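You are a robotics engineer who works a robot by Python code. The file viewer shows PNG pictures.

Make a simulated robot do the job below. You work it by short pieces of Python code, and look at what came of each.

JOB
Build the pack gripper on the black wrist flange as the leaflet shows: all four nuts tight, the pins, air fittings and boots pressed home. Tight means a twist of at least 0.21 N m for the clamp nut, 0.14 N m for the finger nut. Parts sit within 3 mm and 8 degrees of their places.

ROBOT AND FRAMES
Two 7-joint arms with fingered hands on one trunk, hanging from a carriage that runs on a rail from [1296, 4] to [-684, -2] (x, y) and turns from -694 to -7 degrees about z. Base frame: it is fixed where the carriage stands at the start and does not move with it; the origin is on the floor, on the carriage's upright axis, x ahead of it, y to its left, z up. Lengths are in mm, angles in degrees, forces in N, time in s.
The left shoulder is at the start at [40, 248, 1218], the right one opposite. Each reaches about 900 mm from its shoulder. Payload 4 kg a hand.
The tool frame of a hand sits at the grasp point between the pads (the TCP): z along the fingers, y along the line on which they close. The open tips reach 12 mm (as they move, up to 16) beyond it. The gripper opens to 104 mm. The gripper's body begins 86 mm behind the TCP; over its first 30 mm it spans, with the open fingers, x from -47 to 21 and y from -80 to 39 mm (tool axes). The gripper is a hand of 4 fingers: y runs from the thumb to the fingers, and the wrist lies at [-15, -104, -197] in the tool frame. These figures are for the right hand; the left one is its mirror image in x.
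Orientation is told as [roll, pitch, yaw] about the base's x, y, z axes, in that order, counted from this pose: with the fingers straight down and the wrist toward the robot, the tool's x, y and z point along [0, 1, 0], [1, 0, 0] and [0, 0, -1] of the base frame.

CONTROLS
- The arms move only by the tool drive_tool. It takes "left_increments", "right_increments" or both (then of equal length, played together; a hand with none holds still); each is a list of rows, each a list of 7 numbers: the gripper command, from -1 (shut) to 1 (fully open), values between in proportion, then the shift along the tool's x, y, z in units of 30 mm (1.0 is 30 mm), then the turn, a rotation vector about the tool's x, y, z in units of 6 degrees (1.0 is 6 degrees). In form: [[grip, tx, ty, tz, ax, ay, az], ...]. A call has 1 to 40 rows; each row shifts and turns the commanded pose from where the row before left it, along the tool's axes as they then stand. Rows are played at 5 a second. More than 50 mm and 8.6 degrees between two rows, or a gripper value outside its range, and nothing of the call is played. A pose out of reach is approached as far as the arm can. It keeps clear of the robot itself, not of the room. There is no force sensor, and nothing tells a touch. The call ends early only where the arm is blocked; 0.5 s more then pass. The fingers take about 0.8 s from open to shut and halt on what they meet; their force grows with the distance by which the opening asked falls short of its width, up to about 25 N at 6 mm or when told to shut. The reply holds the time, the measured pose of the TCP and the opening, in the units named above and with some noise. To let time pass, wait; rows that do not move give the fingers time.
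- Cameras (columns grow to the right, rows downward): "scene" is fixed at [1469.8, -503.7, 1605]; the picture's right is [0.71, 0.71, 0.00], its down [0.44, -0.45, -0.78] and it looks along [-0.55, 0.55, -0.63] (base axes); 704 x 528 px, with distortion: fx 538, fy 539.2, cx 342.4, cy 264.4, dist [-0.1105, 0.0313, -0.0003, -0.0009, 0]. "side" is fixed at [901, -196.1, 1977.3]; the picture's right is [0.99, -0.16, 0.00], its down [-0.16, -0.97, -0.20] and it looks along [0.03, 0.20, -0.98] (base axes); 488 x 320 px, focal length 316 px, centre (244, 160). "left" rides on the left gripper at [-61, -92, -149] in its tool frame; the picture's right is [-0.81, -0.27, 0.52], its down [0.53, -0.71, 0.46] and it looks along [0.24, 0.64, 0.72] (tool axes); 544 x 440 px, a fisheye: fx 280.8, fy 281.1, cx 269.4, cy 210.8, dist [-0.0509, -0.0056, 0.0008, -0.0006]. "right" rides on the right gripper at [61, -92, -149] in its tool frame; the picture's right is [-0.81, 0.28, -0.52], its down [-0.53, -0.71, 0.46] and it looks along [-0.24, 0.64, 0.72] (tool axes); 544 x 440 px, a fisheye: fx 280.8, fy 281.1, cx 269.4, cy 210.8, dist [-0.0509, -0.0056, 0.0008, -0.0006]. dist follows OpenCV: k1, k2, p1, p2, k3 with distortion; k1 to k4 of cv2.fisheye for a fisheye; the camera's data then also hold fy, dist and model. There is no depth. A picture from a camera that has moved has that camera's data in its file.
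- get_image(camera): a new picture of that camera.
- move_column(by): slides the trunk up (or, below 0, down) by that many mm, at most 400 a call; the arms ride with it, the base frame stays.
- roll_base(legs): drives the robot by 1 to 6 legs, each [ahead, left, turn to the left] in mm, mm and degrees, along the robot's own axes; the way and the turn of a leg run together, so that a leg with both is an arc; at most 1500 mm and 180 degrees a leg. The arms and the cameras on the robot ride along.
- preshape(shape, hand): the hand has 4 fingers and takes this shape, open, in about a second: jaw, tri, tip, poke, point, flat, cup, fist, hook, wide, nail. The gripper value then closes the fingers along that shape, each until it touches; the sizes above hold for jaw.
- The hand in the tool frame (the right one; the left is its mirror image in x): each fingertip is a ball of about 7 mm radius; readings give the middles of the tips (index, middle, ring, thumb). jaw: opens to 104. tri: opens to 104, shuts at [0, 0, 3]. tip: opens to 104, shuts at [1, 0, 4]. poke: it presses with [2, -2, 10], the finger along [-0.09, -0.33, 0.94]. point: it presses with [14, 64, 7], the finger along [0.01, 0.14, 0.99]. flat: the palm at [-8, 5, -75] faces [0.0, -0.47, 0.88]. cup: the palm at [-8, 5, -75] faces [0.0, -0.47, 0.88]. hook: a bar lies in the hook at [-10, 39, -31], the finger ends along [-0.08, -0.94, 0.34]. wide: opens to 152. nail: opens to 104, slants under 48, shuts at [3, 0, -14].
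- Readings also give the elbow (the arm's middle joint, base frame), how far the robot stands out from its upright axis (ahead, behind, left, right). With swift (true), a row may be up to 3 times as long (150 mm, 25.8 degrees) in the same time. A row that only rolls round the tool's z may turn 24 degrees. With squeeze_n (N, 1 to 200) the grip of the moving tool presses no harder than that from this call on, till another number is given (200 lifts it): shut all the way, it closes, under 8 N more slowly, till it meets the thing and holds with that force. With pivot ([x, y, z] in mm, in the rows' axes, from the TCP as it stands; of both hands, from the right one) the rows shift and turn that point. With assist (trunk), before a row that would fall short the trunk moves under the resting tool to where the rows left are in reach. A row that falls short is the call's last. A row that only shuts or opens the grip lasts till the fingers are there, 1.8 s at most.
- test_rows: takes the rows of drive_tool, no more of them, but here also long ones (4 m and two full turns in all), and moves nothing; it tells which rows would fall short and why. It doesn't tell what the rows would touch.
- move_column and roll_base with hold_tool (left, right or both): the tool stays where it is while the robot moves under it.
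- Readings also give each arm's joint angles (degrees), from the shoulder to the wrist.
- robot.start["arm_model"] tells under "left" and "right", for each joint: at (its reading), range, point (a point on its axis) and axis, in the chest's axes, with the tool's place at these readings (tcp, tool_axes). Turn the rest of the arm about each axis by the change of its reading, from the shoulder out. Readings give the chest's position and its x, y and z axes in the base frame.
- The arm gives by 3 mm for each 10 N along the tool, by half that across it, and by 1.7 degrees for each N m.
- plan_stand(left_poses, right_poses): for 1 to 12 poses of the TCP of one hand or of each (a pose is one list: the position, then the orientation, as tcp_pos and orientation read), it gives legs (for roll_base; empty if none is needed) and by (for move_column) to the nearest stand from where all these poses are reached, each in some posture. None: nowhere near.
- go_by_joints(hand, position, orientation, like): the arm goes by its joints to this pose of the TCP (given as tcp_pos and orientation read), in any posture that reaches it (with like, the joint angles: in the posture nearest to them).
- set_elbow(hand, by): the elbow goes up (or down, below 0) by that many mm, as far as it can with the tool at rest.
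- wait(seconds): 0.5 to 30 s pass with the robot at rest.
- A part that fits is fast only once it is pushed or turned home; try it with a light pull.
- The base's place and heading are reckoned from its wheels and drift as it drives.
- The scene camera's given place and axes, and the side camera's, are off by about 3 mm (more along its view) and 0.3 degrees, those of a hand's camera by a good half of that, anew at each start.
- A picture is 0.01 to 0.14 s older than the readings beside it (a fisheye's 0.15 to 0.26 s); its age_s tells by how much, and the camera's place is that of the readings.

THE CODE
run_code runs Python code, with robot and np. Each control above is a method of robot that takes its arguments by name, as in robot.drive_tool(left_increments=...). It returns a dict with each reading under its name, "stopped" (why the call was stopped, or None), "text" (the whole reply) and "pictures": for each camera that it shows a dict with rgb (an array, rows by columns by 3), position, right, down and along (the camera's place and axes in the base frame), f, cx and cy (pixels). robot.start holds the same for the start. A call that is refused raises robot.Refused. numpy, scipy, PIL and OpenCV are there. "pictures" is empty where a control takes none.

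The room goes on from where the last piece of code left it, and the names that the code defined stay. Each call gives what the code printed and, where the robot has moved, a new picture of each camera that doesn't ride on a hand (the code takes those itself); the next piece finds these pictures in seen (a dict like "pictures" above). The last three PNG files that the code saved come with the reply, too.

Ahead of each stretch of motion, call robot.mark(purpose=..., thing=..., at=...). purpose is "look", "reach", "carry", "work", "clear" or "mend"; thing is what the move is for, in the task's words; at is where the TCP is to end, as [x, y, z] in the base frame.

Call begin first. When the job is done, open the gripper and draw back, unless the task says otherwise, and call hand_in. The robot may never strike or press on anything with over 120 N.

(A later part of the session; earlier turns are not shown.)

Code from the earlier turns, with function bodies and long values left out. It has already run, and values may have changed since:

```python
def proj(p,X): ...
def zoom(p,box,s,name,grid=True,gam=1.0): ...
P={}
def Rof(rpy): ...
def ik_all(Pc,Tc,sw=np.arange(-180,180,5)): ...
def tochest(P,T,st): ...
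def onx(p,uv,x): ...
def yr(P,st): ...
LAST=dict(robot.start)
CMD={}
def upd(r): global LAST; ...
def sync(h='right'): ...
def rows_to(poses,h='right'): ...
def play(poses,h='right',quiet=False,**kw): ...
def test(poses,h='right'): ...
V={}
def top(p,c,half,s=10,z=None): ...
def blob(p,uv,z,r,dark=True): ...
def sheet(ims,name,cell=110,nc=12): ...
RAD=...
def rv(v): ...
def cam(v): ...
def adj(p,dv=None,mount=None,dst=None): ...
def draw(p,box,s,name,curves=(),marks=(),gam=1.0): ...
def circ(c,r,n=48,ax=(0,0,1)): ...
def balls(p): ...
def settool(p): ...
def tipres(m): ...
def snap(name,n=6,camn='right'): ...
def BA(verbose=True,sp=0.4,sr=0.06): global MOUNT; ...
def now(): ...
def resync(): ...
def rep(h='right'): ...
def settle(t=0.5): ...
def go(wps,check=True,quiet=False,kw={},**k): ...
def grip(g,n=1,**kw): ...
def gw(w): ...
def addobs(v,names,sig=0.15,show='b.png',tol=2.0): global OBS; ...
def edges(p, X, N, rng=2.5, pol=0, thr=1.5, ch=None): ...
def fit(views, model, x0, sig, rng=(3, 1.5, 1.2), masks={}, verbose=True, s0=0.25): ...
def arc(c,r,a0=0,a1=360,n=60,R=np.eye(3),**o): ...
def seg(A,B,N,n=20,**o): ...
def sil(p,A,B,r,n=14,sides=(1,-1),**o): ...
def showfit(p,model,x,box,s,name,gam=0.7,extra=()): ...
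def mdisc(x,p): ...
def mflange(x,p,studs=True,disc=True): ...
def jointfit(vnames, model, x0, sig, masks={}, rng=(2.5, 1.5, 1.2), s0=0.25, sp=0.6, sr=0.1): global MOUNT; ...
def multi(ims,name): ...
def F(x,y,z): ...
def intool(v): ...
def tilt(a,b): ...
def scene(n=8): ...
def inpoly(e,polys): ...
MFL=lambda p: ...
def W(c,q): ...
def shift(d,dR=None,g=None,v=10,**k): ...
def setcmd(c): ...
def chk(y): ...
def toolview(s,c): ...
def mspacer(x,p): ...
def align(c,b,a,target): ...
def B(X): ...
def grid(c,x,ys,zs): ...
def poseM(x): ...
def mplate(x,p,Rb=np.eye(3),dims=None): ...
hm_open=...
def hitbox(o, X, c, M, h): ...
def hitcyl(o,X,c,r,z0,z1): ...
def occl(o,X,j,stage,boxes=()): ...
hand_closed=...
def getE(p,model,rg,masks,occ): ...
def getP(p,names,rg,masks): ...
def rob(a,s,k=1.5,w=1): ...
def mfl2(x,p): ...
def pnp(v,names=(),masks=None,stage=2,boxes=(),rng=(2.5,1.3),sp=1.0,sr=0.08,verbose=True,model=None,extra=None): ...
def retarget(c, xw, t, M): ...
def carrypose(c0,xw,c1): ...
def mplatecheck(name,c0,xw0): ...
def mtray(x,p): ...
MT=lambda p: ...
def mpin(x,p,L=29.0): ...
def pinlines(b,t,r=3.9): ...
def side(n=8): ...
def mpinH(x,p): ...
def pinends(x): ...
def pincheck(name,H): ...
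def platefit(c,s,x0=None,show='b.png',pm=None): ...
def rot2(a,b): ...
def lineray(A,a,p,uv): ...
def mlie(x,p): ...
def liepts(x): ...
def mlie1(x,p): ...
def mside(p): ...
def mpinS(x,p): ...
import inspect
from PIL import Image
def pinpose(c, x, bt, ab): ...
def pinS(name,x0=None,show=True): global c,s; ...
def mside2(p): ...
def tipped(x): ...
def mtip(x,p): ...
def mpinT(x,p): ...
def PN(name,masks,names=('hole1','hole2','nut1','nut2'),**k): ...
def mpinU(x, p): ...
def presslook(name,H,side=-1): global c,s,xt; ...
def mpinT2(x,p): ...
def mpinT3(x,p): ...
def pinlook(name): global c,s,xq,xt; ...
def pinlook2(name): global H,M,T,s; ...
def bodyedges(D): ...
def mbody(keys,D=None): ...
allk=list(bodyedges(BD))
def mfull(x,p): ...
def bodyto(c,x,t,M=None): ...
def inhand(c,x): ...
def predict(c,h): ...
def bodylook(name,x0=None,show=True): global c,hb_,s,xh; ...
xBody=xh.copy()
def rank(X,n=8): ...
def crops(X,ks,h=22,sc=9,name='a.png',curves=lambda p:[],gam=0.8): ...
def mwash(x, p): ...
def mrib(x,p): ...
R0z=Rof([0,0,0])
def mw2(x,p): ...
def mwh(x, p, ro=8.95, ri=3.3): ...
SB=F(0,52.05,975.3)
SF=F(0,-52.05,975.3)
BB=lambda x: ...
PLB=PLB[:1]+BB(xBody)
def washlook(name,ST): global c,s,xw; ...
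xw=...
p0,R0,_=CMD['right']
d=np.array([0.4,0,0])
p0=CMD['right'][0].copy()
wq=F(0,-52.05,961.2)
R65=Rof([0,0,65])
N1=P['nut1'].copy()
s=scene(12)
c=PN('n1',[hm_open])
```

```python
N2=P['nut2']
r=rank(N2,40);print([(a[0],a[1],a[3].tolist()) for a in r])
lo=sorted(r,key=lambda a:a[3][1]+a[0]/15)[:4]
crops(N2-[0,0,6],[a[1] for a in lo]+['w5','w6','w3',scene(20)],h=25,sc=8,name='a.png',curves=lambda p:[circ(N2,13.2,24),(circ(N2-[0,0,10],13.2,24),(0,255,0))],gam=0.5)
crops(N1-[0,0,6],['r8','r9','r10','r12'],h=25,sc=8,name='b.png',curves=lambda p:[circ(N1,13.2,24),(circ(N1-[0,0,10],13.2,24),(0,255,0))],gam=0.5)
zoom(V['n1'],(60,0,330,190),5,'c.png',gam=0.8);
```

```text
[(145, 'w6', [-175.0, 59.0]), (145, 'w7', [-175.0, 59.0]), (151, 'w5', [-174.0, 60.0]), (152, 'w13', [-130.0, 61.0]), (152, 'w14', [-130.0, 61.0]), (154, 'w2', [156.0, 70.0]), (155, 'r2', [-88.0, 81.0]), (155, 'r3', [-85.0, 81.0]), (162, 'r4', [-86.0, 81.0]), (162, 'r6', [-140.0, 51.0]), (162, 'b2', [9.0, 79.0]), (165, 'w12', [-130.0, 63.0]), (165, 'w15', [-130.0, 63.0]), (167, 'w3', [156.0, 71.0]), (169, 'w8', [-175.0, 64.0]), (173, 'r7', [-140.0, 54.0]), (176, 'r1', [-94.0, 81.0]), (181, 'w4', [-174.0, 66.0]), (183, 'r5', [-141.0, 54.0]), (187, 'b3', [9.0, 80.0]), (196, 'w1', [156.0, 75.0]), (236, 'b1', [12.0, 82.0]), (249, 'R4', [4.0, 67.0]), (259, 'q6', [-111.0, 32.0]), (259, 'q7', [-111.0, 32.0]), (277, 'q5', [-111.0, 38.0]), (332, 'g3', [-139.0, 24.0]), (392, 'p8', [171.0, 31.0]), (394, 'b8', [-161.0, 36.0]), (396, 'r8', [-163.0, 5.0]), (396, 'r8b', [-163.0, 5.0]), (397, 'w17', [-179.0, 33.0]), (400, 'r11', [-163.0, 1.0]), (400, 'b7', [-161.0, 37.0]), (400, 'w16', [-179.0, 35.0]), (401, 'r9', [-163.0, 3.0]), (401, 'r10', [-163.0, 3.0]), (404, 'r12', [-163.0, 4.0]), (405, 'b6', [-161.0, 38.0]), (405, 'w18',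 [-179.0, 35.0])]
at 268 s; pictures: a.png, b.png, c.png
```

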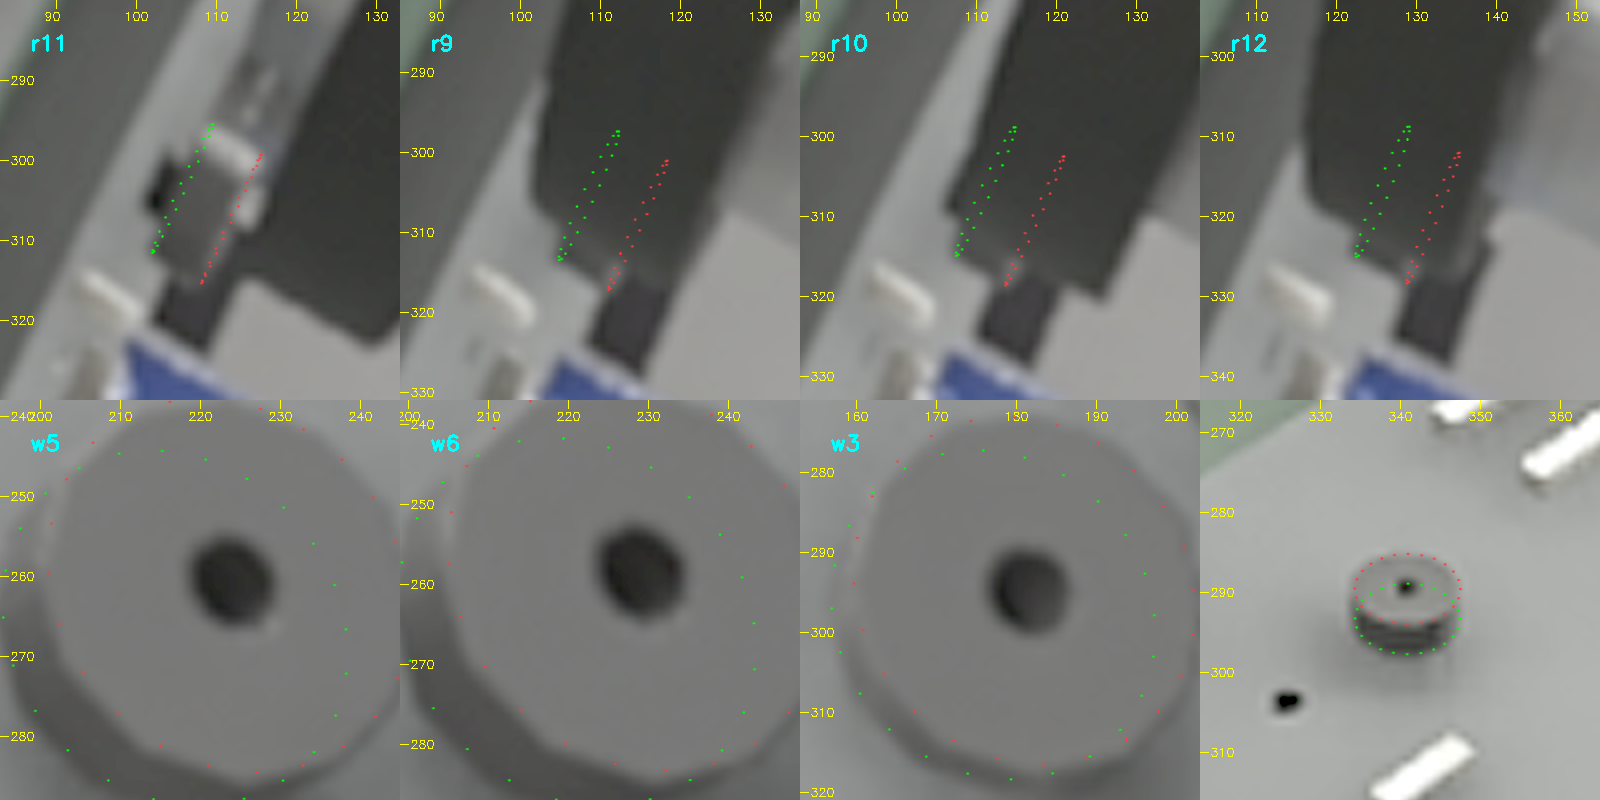

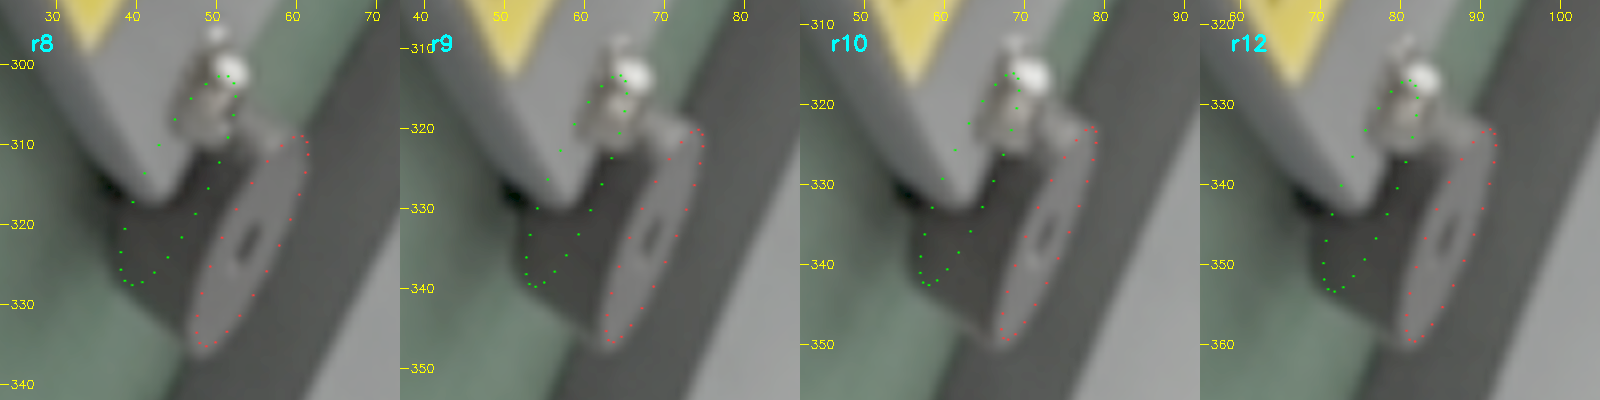

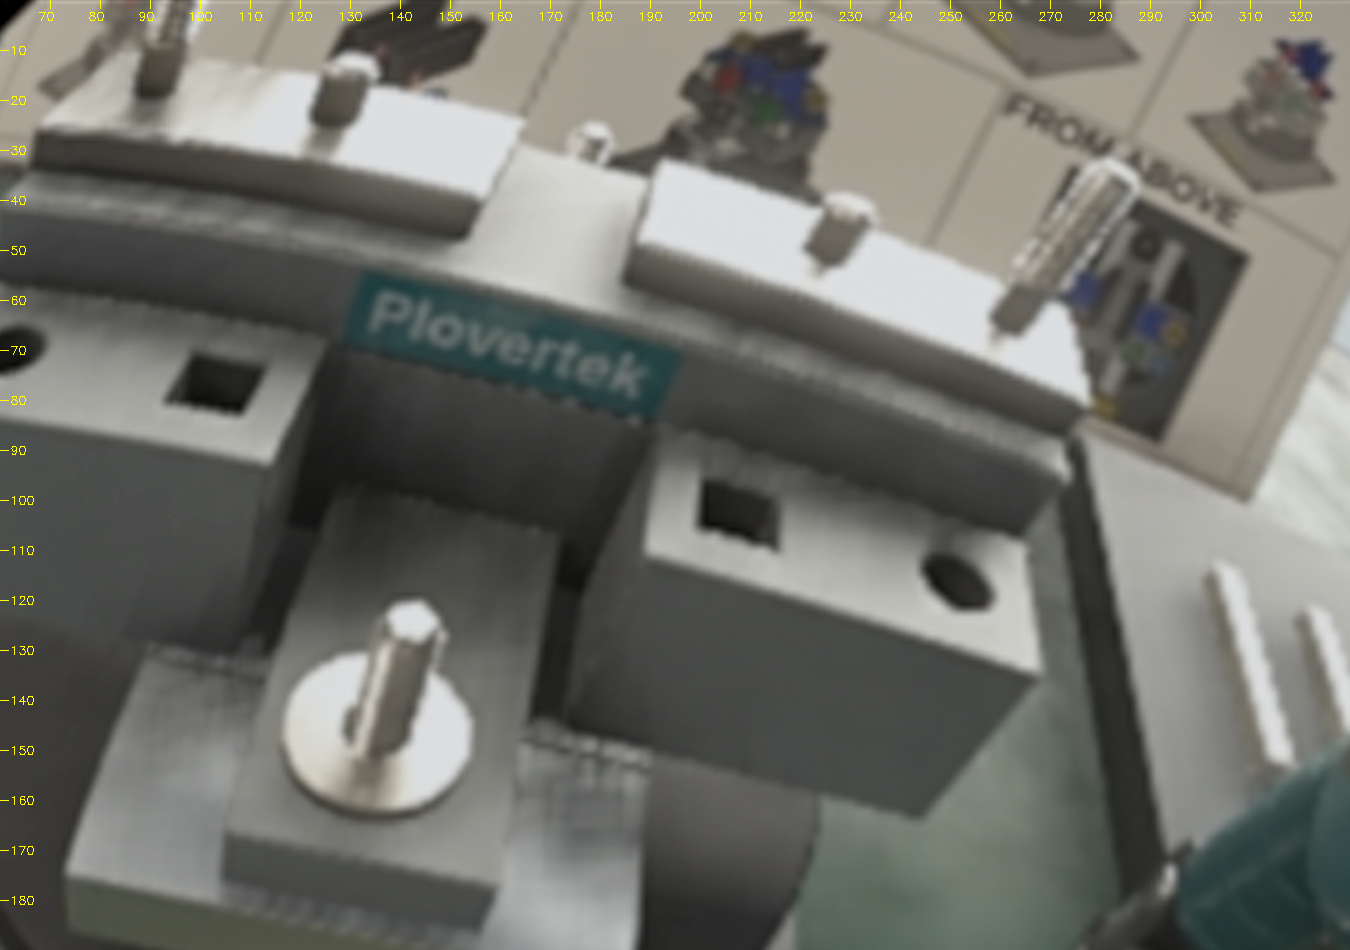

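```python
setcmd(c);pg=np.array([N1[0],N1[1],875.6])-R65@[0,0.4,0]
go([(pg+[0,0,18],R65,gw(46)),(pg+[0,0,6],R65,gw(37)),(pg,R65,gw(36))],v=9,quiet=True,kw=dict(squeeze_n=8));settle()
snap('n2',8);s=scene(12);c=pnp('n2',['hole1','nut1'],masks=[hand_closed],boxes=PLB);tips=np.array(LAST['right_fingertips'])[[0,1,3]];print(tips,c['R'].T@(N1-c['tcp']))
def mnut(x,p,r=13.4,hh=11.):
    # x: top centre, tilt
    t=np.array(x[:3]);M=tilt(x[3],x[4]);v=M.T@(p['position']-t);az=np.degrees(np.arctan2(v[1],v[0]));n=M[:,2]
    if 'tcp' in p: return [arc(t,3.15,0,360,24,M,pol=1,thr=4),arc(t,r,az+95,az+265,30,M,thr=3),arc(t,r,az-80,az+80,30,M,pol=-1,thr=2)]
    return [arc(t,r,az-65,az+65,16,M,pol=-1,thr=4),arc(t-hh*n,r,az-65,az+65,16,M,pol=1,thr=4),arc(t,2.9,0,360,12,M,pol=1,thr=4)]
xn=np.array([*N1,0,0.]);u=proj(s,N1)[0].astype(int)
multi([draw(c,(225,205,315,305),8,'a.png',[q[0] for q in mnut(xn,c)],marks=[W(c,q) for q in tips],gam=0.6),draw(s,(u[0]-22,u[1]-25,u[0]+23,u[1]+20),17,'a.png',[q[0] for q in mnut(xn,s)],marks=[W(c,q) for q in tips],gam=0.6)],'a.png')
```

```text
n2 dv [-0.07 -0.44 -0.8  -0.03  0.05  0.01] sd [0.08 0.14 0.19] edges 149 0.32 pts {} tcp [754.26 -23.84 876.02] rpy [-0.02 -0.05 65.17]
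[[  9.1  25.2   3.8]
 [ -8.3  24.4   4.4]
 [  0.2 -25.8   3.3]] [-0.61  0.74 -0.53]
at 270 s; pictures: scene, side, a.png
```

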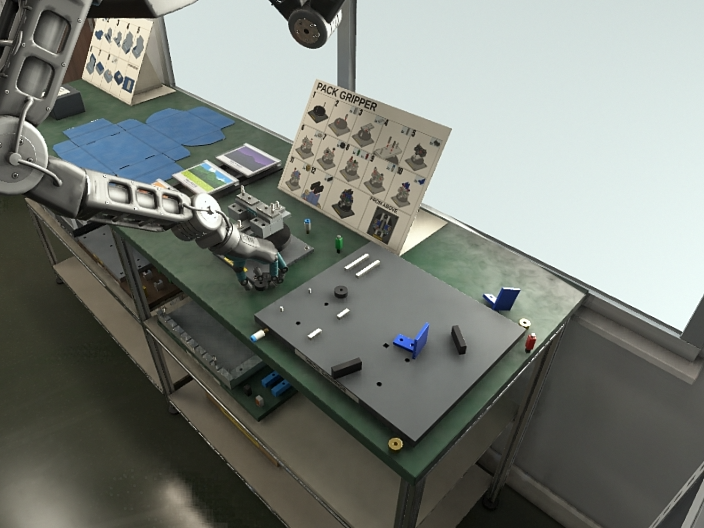

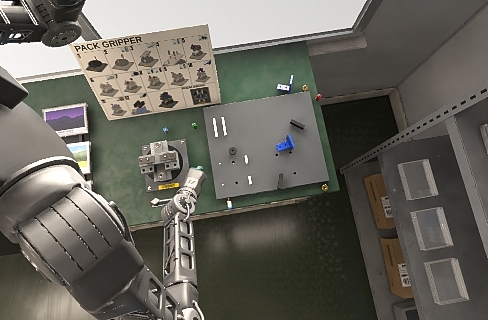

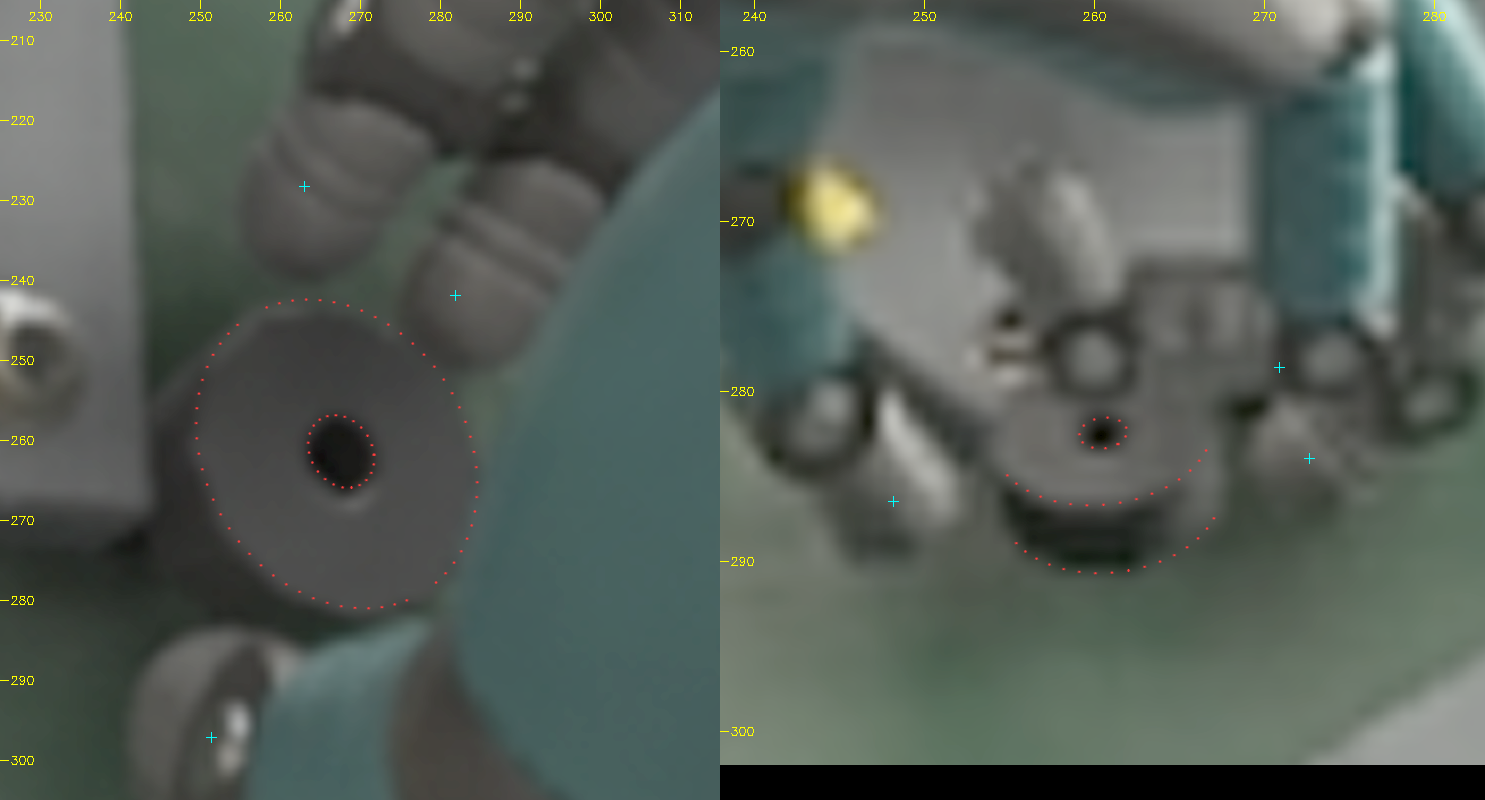

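```python
p0=CMD['right'][0]+R65@[-0.8,0.2,1.0]
play([(p0,R65,gw(30)),(p0,R65,-1)],quiet=True,squeeze_n=8)
robot.mark(purpose='carry',thing='clamp nut',at=[float(SB[0]),float(SB[1]),990.])
go([(p0+[1,0,22],R65,-1)],v=7,quiet=True);settle()
nutm=[(300,215),(287,240),(282,262),(281,280),(272,277),(262,277),(252,275),(243,282),(240,305),(320,305),(320,215)]
def nutlook(name,x0=None,names=('hole1','hole2','nut2'),ST=None):
    global c,s,xn,hn
    if name not in V: snap(name,10);s=scene(16)
    c=pnp(name,list(names),masks=[hand_closed],boxes=PLB);tips=np.array(LAST['right_fingertips'])[[0,1,3]]
    t=W(c,hn[0]);a=c['R']@hn[1];x0=[*t,-np.degrees(a[1]),np.degrees(a[0])]
    xn=fit([c,s],mnut,x0,[1.5,1.5,1,3,3],masks={0:[nutm]},rng=(3,2,1.2));a=tilt(xn[3],xn[4])[:,2];hn=(c['R'].T@(xn[:3]-c['tcp']),c['R'].T@a)
    print('in tool',hn,'tips',tips.tolist(),'give',c['tcp']-CMD['right'][0])
    if ST is not None: print('bottom-stud',xn[:3]-16.1*a-ST)
    u=proj(s,xn[:3])[0].astype(int);ex=[] if ST is None else [(circ(ST,2.8,14),(0,255,0))]
    multi([draw(c,(225,215,305,305),8.5,'a.png',[q[0] for q in mnut(xn,c)]+ex,gam=0.6),draw(s,(u[0]-22,u[1]-22,u[0]+23,u[1]+23),17,'a.png',[q[0] for q in mnut(xn,s)]+ex,gam=0.6)],'a.png')
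hn=(np.array([0.2,0.,-1.5]),np.array([0,0,-1.]));nutlook('n3',names=['hole1'])
```

```text
n3 dv [ 0.51 -0.14 -0.08 -0.03  0.12 -0.09] sd [0.09 0.12 0.21] edges 157 0.28 pts {'hole1': (-1.7, 0.4)} tcp [755.92 -23.95 897.17] rpy [-0.08  0.11 65.14]
fit [756.22 -24.76 899.02  -2.38  -0.84] sd [0.16 0.14 0.22 1.37 1.12] n [24, 13, 8, 13, 16, 12] med|r| [0.15, 0.88, 0.22, 0.06, 0.13, 0.14]
in tool (array([-0.62, -0.61, -1.85]), array([ 0.03,  0.03, -1.  ])) tips [[8.1, 16.4, 4.7], [-8.8, 17.1, 3.8], [0.8, -19.3, 3.0]] give [-0.84 -0.01  0.57]
at 273 s; pictures: scene, side, a.png
```

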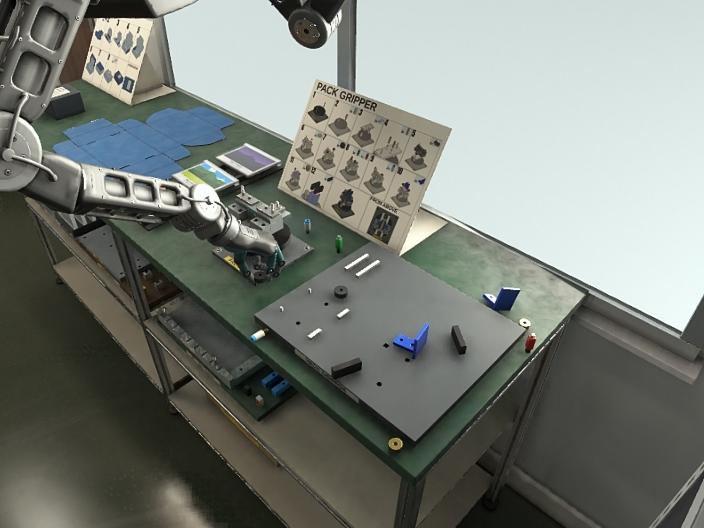

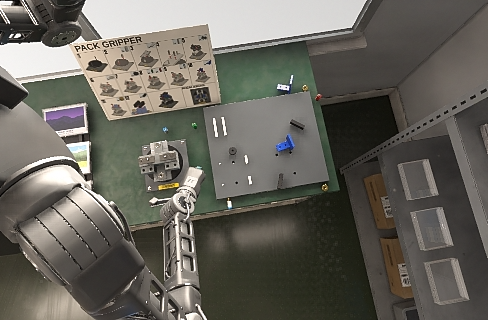

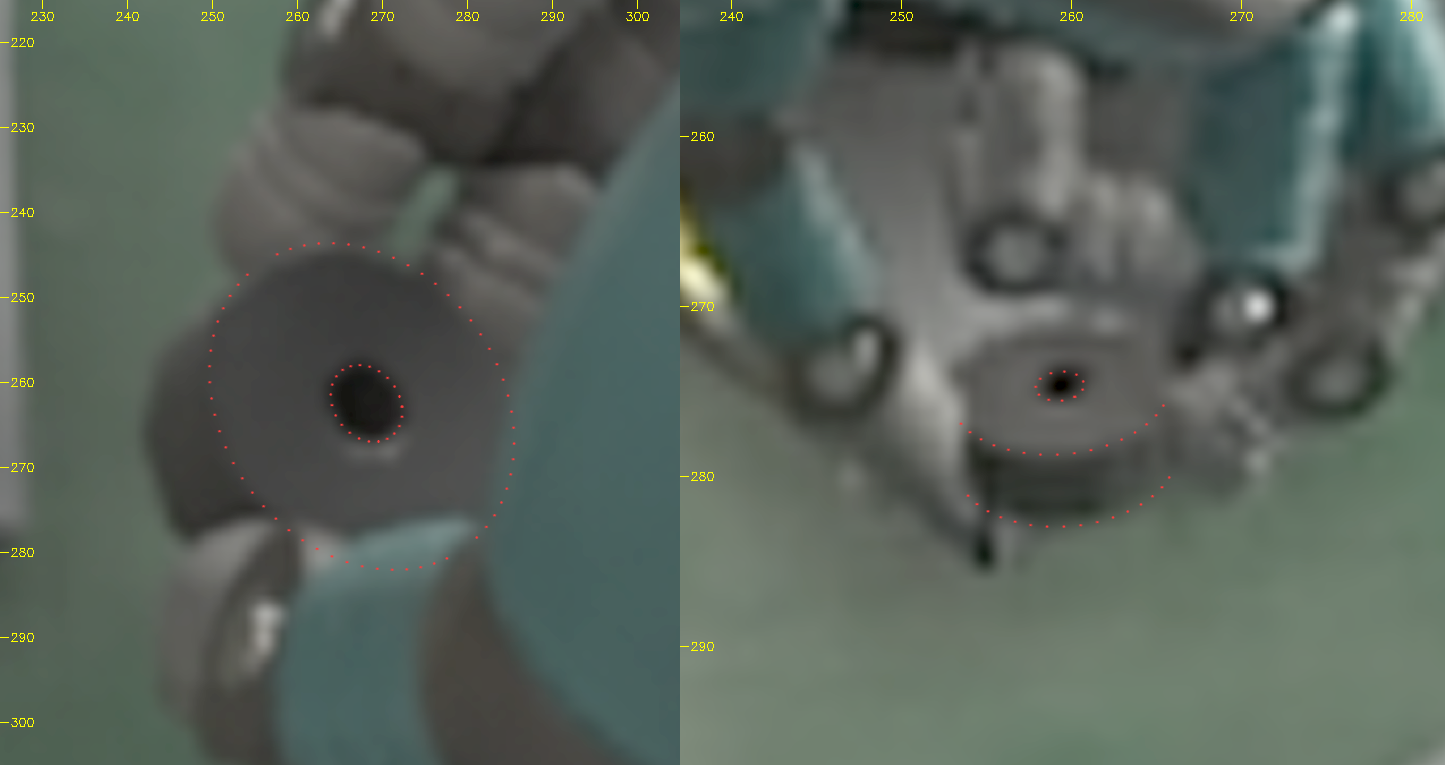

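```python
setcmd(c);hn=(hn[0],np.array([0.01,0.01,-1.]));R110=Rof([0,0,110])
nb=hn[0]-16.1*hn[1];pg=SB+[0,0,3.5]-R110@nb
go([(np.array([768,-18,955.]),Rof([0,0,70]),-1),(np.array([778,60,1005.]),Rof([0,0,84]),-1),(np.array([742,122,1005.]),Rof([0,0,98]),-1),(pg+[18,8,6],R110,-1),(pg,R110,-1)],v=28,quiet=True);settle()
nutlook('n4',ST=SB);showfit(c,mbody(allk),xBody,(60,130,400,440),3.2,'b.png',0.8);rep();print(LAST['right_elbow'])
```

```text
n4 dv [-0.92  0.15 -0.25 -0.06  0.04 -0.02] sd [0.22 0.2  0.24] edges 113 0.17 pts {} tcp [656.99 109.42 991.76] rpy [  0.06  -0.22 109.98]
fit [658.36 108.84 994.2    0.95   0.23] sd [0.1  0.3  0.37 0.78 1.52] n [24, 14, 18, 5, 9, 10] med|r| [0.16, 0.15, 0.25, 0.43, 0.36, 0.03]
in tool (array([-1.08, -1.  , -2.45]), array([ 0.  , -0.01, -1.  ])) tips [[7.7, 16.1, 4.4], [-8.8, 17.1, 3.8], [0.8, -19.3, 3.0]] give [-2.33  1.27 -1.29]
bottom-stud [-2.02  1.41  2.81]
t 276.8 tcp [657.92 109.27 992.01] rpy [  0.    -0.26 110.  ] err [-1.41  1.12 -1.04] [ 0.24  0.09 -0.  ] w 18.9 q [12.3, 43.2, -79.9, 118.4, 14.6, -40.9, 7.9] Lelb [520.0, 364.5, 1288.3] chest z 1540.8
  tips [[7.7, 16.1, 4.4], [-8.8, 17.1, 3.8], [-25.1, -4.4, -65.2], [0.8, -19.3, 3.0]]
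[843.8, -295.5, 1291.6]
at 277 s; pictures: scene, side, a.png, b.png
```

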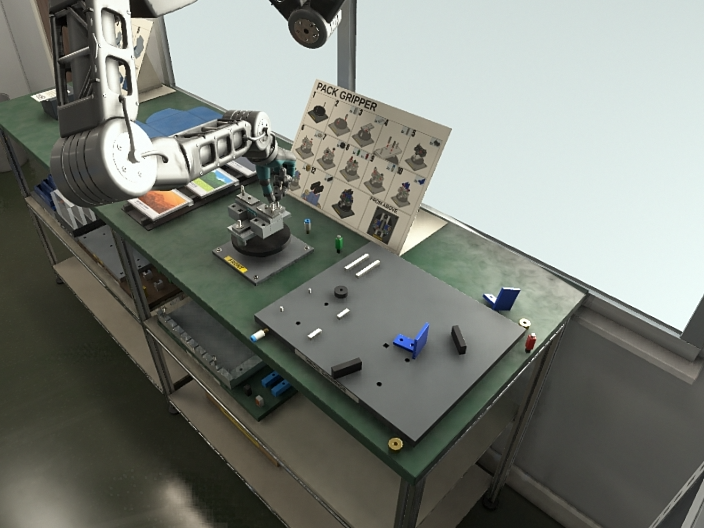

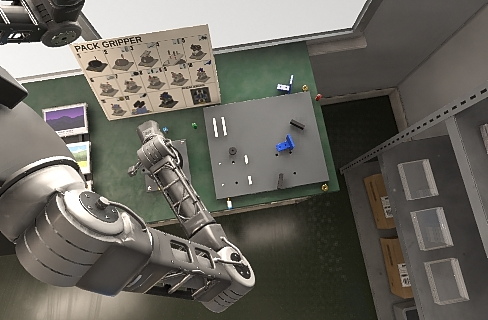

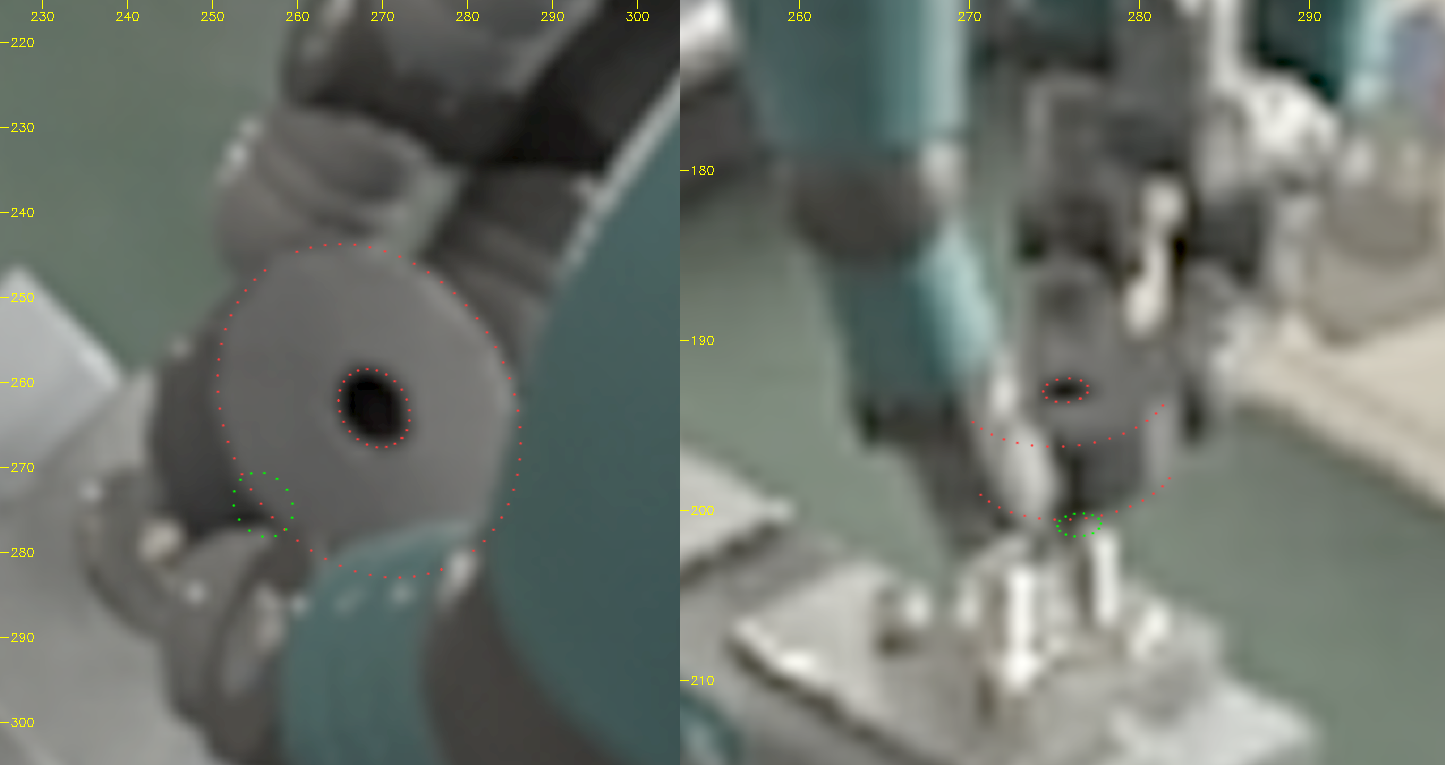

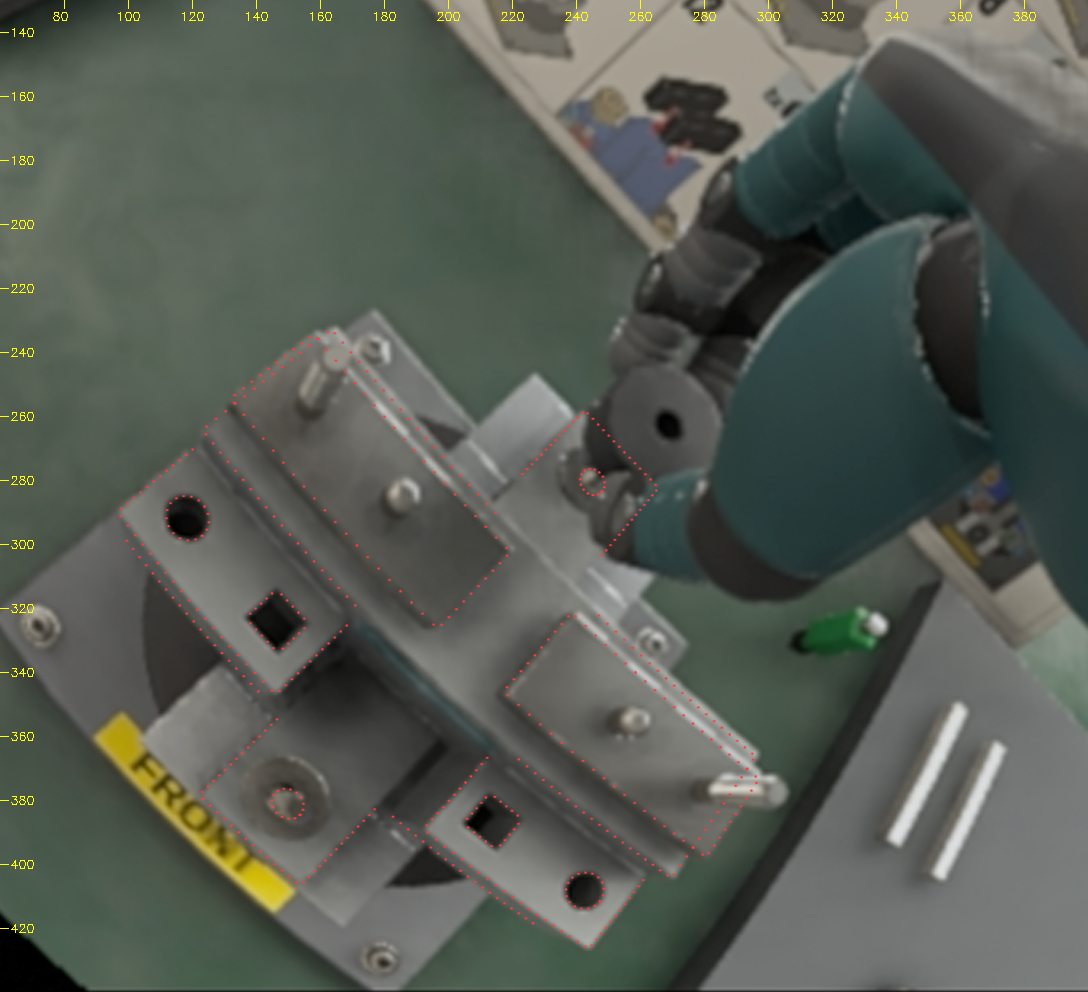

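```python
def hitbox(o,X,box):
    cc,R,h=box;a=R.T@(o-cc);d=(X-o)@R;h=np.array(h,float)
    with np.errstate(divide='ignore',invalid='ignore'):
        t1=(-h-a)/d;t2=(h-a)/d
    tn=np.minimum(t1,t2).max(1);tf=np.maximum(t1,t2).min(1);L=np.linalg.norm(X-o,axis=1)
    return (tn<tf)&(tn<1-1.5/L)&(tf>0)&((np.minimum(tf,1)-tn)*L>1.0)
OCC=[]
def bodyboxes(x):
    t,M=poseM(x);return [(t+M@np.array(o,float),M,h) for o,h in(([0,0,17.3],(60,16.2,17.2)),([39,-27,13],(21,11,12.9)),([-39,-27,13],(21,11,12.9)),([34,0,37.7],(26,10,3.1)),([-34,0,37.7],(26,10,3.1)),([50,0,53],(4,4,12.5)),([-50,0,53],(4,4,12.5)),([28,0,45],(4,4,4.5)),([-28,0,45],(4,4,4.5)))]+[(t+M@np.array(o,float),M,h) for o,h in OCC]
BK=['rhL','rhR']+['sq%s%d'%(a,k) for a in 'LR' for k in range(4)]+['blkLfront','blkRfront','blkLout','blkRout','blkLin','blkRin','tabFend','tabBend','tabFL','tabFR','tabBL','tabBR','jawLin','jawRin','jawLfront','jawRfront']
def bodyE(p,keys=None,x=None):
    x=xBody if x is None else x;out=[];bx=bodyboxes(x);o=bodyE.o if bodyE.o is not None else p['position']
    for X,N,op in mbody(keys or BK)(x,p):
        v=~np.any([hitbox(o,X,b) for b in bx],0)
        if v.sum()>=4:
            idx=np.where(v)[0];runs=np.split(idx,np.where(np.diff(idx)>1)[0]+1);r=max(runs,key=len)
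            if len(r)>=4: out.append((X[r],N[r],op))
    return out
bodyE.o=None
def PB(name,masks=None,names=('hole1','hole2','nut2'),**k):
    bodyE.o=V[name]['position'];r=pnp(name,list(names),masks=masks or [hand_closed],boxes=PLB,extra=bodyE,**k);bodyE.o=None;return r
p0,R0,_=CMD['right'];play([(p0+[1.2,-0.9,0],R0,-1),(p0+[1.8,-1.3,-0.8],R0,-1)],quiet=True);settle()
snap('n5',10);s=scene(16);c=PN('n5',[hand_closed],names=['nut2']);c=PB('n5')
def nutlook(name,names=('hole1','hole2','nut2'),ST=None,zt=None,both=True):
    global c,s,xn,hn
    if name not in V: snap(name,10);s=scene(16)
    c=PB(name,names=names);tips=np.array(LAST['right_fingertips'])[[0,1,3]]
    t=W(c,hn[0]);a=c['R']@hn[1];x0=[*t,-np.degrees(a[1]),np.degrees(a[0])]
    xn=fit([c,s] if both else [c],mnut,x0,[1.5,1.5,0.7,2,2],masks={0:[nutm]},rng=(3,2,1.2));a=tilt(xn[3],xn[4])[:,2];hn=(c['R'].T@(xn[:3]-c['tcp']),c['R'].T@a)
    print('in tool',hn,'tips',tips.tolist(),'give',c['tcp']-CMD['right'][0])
    if ST is not None: print('bottom-stud',xn[:3]-16.1*a-ST,'top',xn[:3]-ST)
    u=proj(s,xn[:3])[0].astype(int);ex=[] if ST is None else [(circ(ST,2.8,14),(0,255,0))]
    multi([draw(c,(225,215,305,305),8.5,'a.png',[q[0] for q in mnut(xn,c)]+ex,gam=0.6),draw(s,(u[0]-22,u[1]-22,u[0]+23,u[1]+23),17,'a.png',[q[0] for q in mnut(xn,s)]+ex,gam=0.6)],'a.png')
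hn=(np.array([-1.2,-0.7,-2.0]),np.array([0,0,-1.]));nutlook('n5',ST=SB)
```

```text
Traceback (most recent call last):
  File "code51", line 7, in pnp
    E=[(X[okk],e[okk],n[okk]) for (X,_,_),(e,n,okk) in zip(S_,getE(p,mm,rg,masks,lambda o,X,j:occl(o,X,j,stage,boxes))) if okk.any()]
                                                              ~~~~^^^^^^^^^^^^^^^^^^^^^^^^^^^^^^^^^^^^^^^^^^^^^^^^^^^^
  File "code49", line 44, in getE
    e,n,okk=edges(p,X,N,rg,**o);okk&=~inpoly(e,masks)&~occ(p['position'],X,j)
                                                       ~~~^^^^^^^^^^^^^^^^^^^
  File "code51", line 7, in <lambda>
    E=[(X[okk],e[okk],n[okk]) for (X,_,_),(e,n,okk) in zip(S_,getE(p,mm,rg,masks,lambda o,X,j:occl(o,X,j,stage,boxes))) if okk.any()]
                                                                                              ~~~~^^^^^^^^^^^^^^^^^^^
  File "code49", line 35, in occl
    for b in boxes: m|=hitbox(o,X,*b)
                       ~~~~~~^^^^^^^^
TypeError: hitbox() takes 3 positional arguments but 5 were given
at 278 s; pictures: scene, side
```

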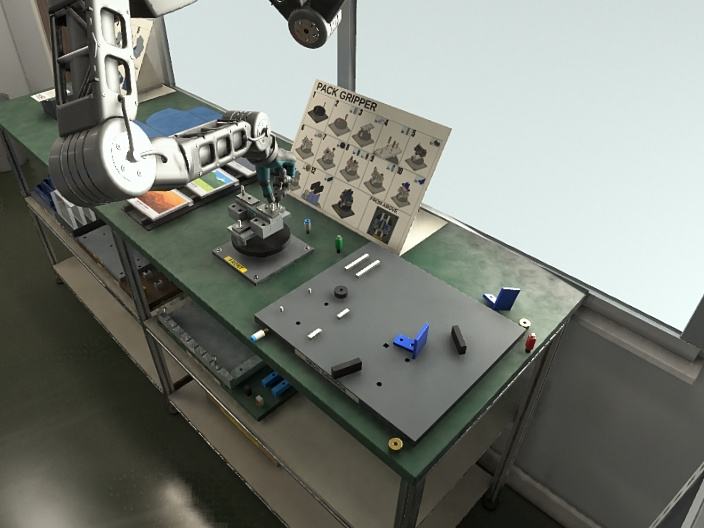

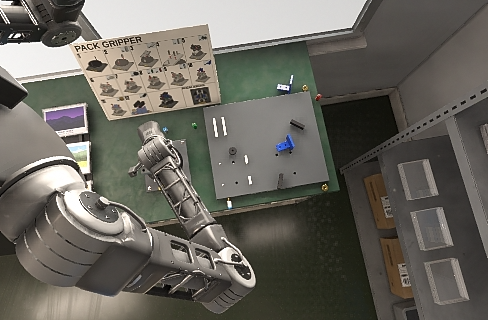

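```python
_hb=hitbox
def hitbox(o,X,*b): return _hb(o,X,b[0] if len(b)==1 else b)
c=PN('n5',[hand_closed],names=['nut2'])
def nutlook(name,names=('hole1','hole2','nut2'),ST=None,zt=None,both=True):
    global c,s,xn,hn
    if name not in V: snap(name,10);s=scene(16)
    c=PB(name,names=names);tips=np.array(LAST['right_fingertips'])[[0,1,3]]
    t=W(c,hn[0]);a=c['R']@hn[1];x0=[*t,-np.degrees(a[1]),np.degrees(a[0])]
    xn=fit([c,s] if both else [c],mnut,x0,[1.5,1.5,0.7,2,2],masks={0:[nutm]},rng=(3,2,1.2));a=tilt(xn[3],xn[4])[:,2];hn=(c['R'].T@(xn[:3]-c['tcp']),c['R'].T@a)
    print('in tool',hn,'tips',tips.tolist(),'give',c['tcp']-CMD['right'][0])
    if ST is not None: print('bottom-stud',xn[:3]-16.1*a-ST,'top',xn[:3]-ST)
    u=proj(s,xn[:3])[0].astype(int);ex=[] if ST is None else [(circ(ST,2.8,14),(0,255,0))]
    multi([draw(c,(225,215,305,305),8.5,'a.png',[q[0] for q in mnut(xn,c)]+ex,gam=0.6),draw(s,(u[0]-22,u[1]-22,u[0]+23,u[1]+23),17,'a.png',[q[0] for q in mnut(xn,s)]+ex,gam=0.6)],'a.png')
hn=(np.array([-1.2,-0.7,-2.0]),np.array([0,0,-1.]));nutlook('n5',ST=SB)
```

```text
n5 dv [-1.1  -0.09 -0.02 -0.07  0.04 -0.01] sd [0.22 0.19 0.24] edges 118 0.17 pts {} tcp [658.85 107.79 991.81] rpy [  0.07  -0.22 109.95]
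n5 dv [-1.03 -0.1  -0.17 -0.06  0.05  0.  ] sd [0.07 0.05 0.14] edges 370 0.21 pts {} tcp [658.93 107.78 991.65] rpy [  0.08  -0.24 109.97]
fit [660.28 107.08 994.23   0.85   0.37] sd [0.1  0.29 0.35 0.77 1.38] n [24, 13, 18, 8, 5, 10] med|r| [0.17, 0.16, 0.35, 0.52, 0.18, 0.16]
in tool (array([-1.03, -1.11, -2.58]), array([ 0.  , -0.01, -1.  ])) tips [[7.7, 16.1, 4.4], [-8.8, 17.1, 3.8], [0.8, -19.3, 3.0]] give [-2.19  0.93 -0.6 ]
bottom-stud [-0.14 -0.37  2.83] top [-0.04 -0.61 18.93]
at 278 s; pictures: a.png
```

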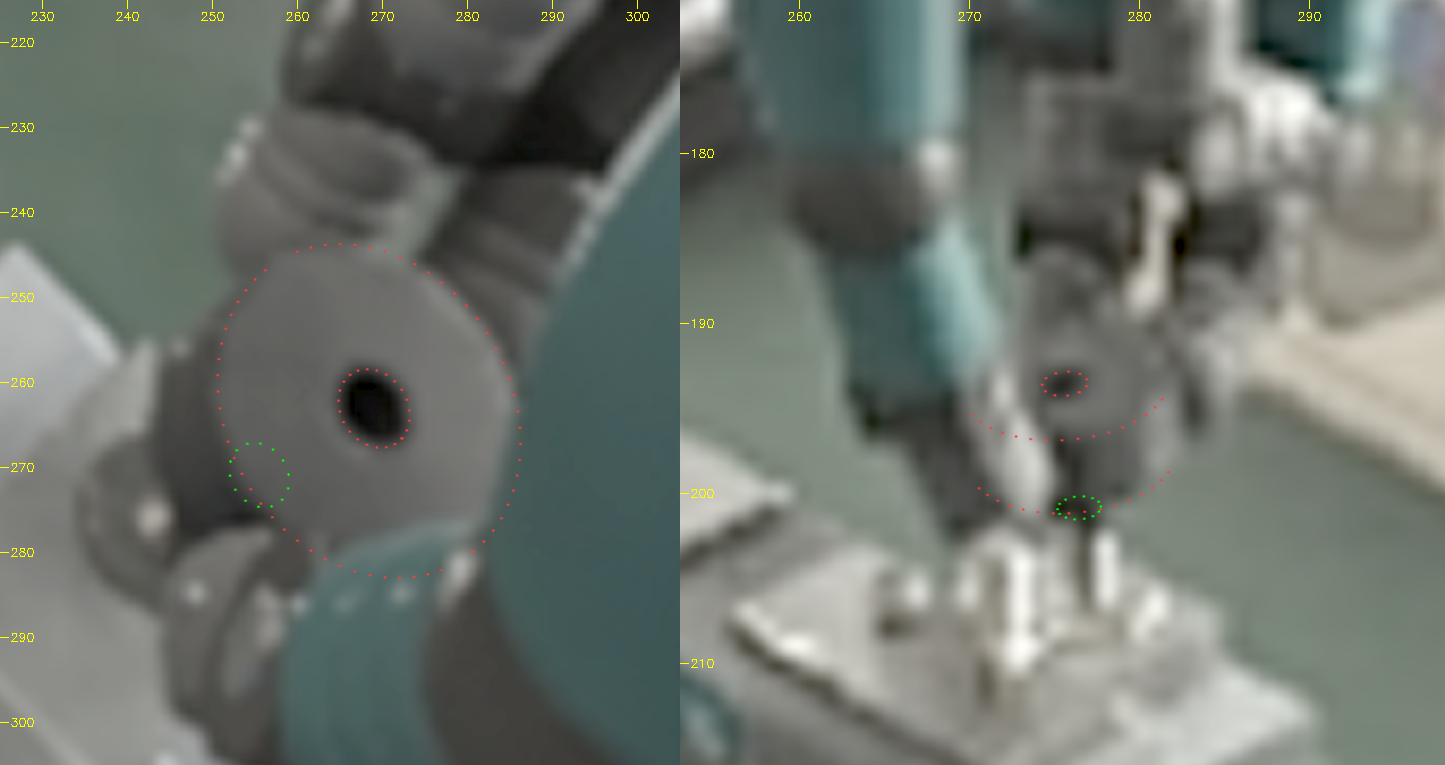

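```python
shift([0.1,0.4,-6.5],v=2.2);settle();nutlook('n6',ST=SB)
```

```text
n6 dv [-1.1   1.57 -0.55  0.02  0.16 -0.01] sd [0.09 0.05 0.21] edges 253 0.24 pts {} tcp [659.51 108.65 984.97] rpy [  0.19  -0.31 110.  ]
fit [660.95 107.59 987.87   1.45   1.74] sd [0.1  0.26 0.31 0.72 1.25] n [24, 14, 18, 10, 14, 11] med|r| [0.13, 0.16, 0.23, 0.41, 0.09, 0.06]
in tool (array([-0.98, -1.47, -2.9 ]), array([-0.02, -0.03, -1.  ])) tips [[7.5, 16.0, 4.2], [-8.6, 16.1, 3.9], [0.8, -19.3, 3.0]] give [-1.71  1.4  -0.78]
bottom-stud [ 0.15  0.31 -3.52] top [ 0.64 -0.1  12.57]
at 279 s; pictures: scene, side, a.png
```

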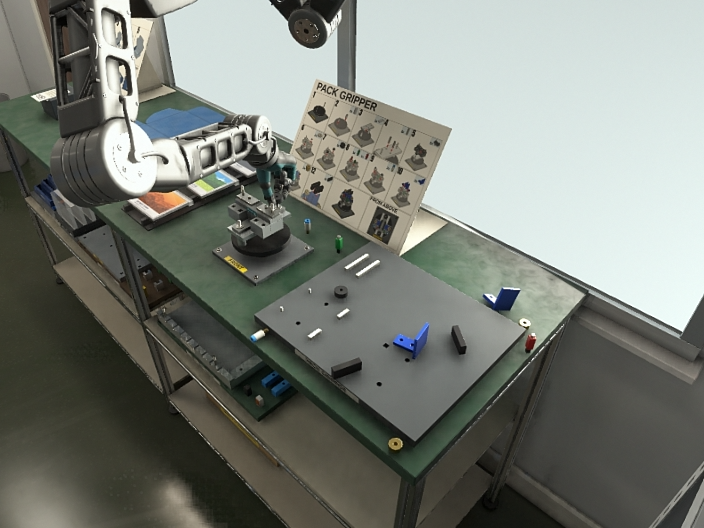

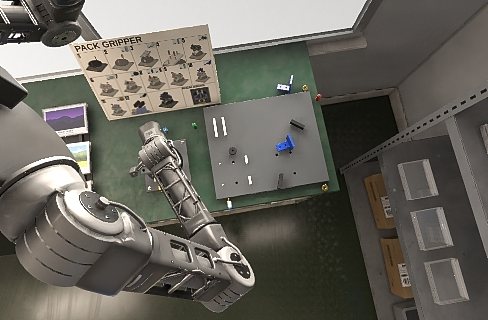

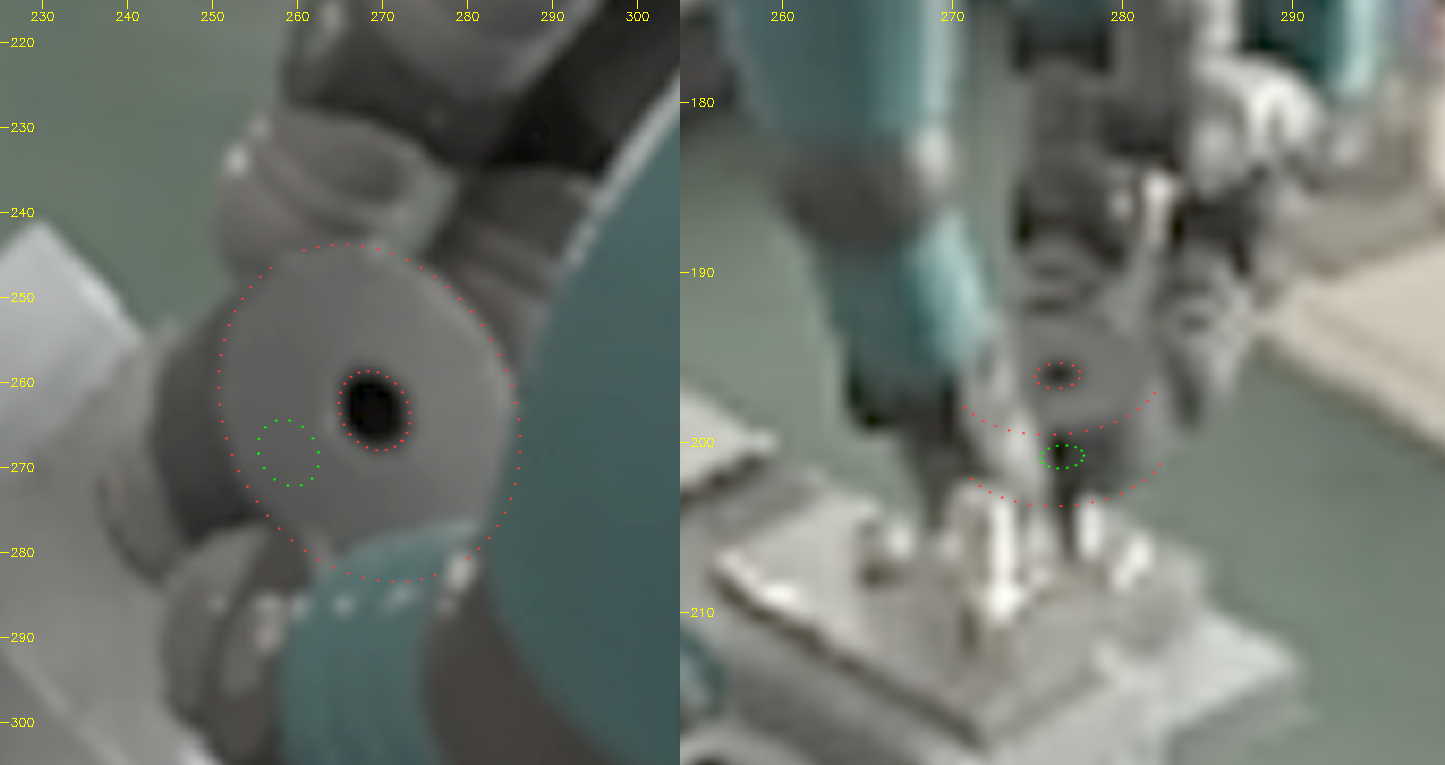

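```python
q=toolview(s,cam('n3'))
for nm,uv,xx in(('thumbIPcap',(246.6,273.6),-8),('nailtip',(255,285.3),0),('thumb back mid',(249.5,281.5),-2),('midDIP cap',(275.6,274.5),-16),('ringPIP cap',(270.2,270),-34),('ringDIP cap',(256.8,267),-33),('mid tip low',(268.5,281),-11),('midPIP',(281.5,263.5),-17)): print(nm,onx(q,uv,xx))
ps=[(CMD['right'][0],Rof([0,0,a]),-1) for a in range(120,330,10)]
print(robot.test_rows(right_increments=rows_to(ps))['text'])
for a in(150,180,210,240,270,300):
    sols=ik_all(*tochest(SB+[0,0,8],Rof([0,0,a]),(490.4,37.3,1540)));print(a,len(sols),sols[0] if len(sols) else None)
```

```text
thumbIPcap [ -8.   -27.06 -17.97]
nailtip [  0.  -12.1  24.1]
thumb back mid [ -2.   -22.62   9.04]
midDIP cap [-16.    30.21  -5.58]
ringPIP cap [-34.    16.68 -35.09]
ringDIP cap [-33.    -8.85 -49.03]
mid tip low [-11.    15.11  11.46]
midPIP [-17.    44.19 -31.21]
every row is in reach
right fingertips at the last pose, as now bent (base frame): [[678.0, 103.0, 981.0], [667.0, 90.0, 981.0], [641.0, 90.0, 1050.0], [646.0, 119.0, 982.0]]
Traceback (most recent call last):
  File "code152", line 6, in <module>
    sols=ik_all(*tochest(SB+[0,0,8],Rof([0,0,a]),(490.4,37.3,1540)));print(a,len(sols),sols[0] if len(sols) else None)
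  File "code6", line 11, in ik_all
    W=Pc+Tc@WT;v=W-SH;d=np.linalg.norm(v)
         ~~^~~
ValueError: matmul: Input operand 1 does not have enough dimensions (has 0, gufunc core with signature (n?,k),(k,m?)->(n?,m?) requires 1)
at 279 s; pictures: scene, side
```

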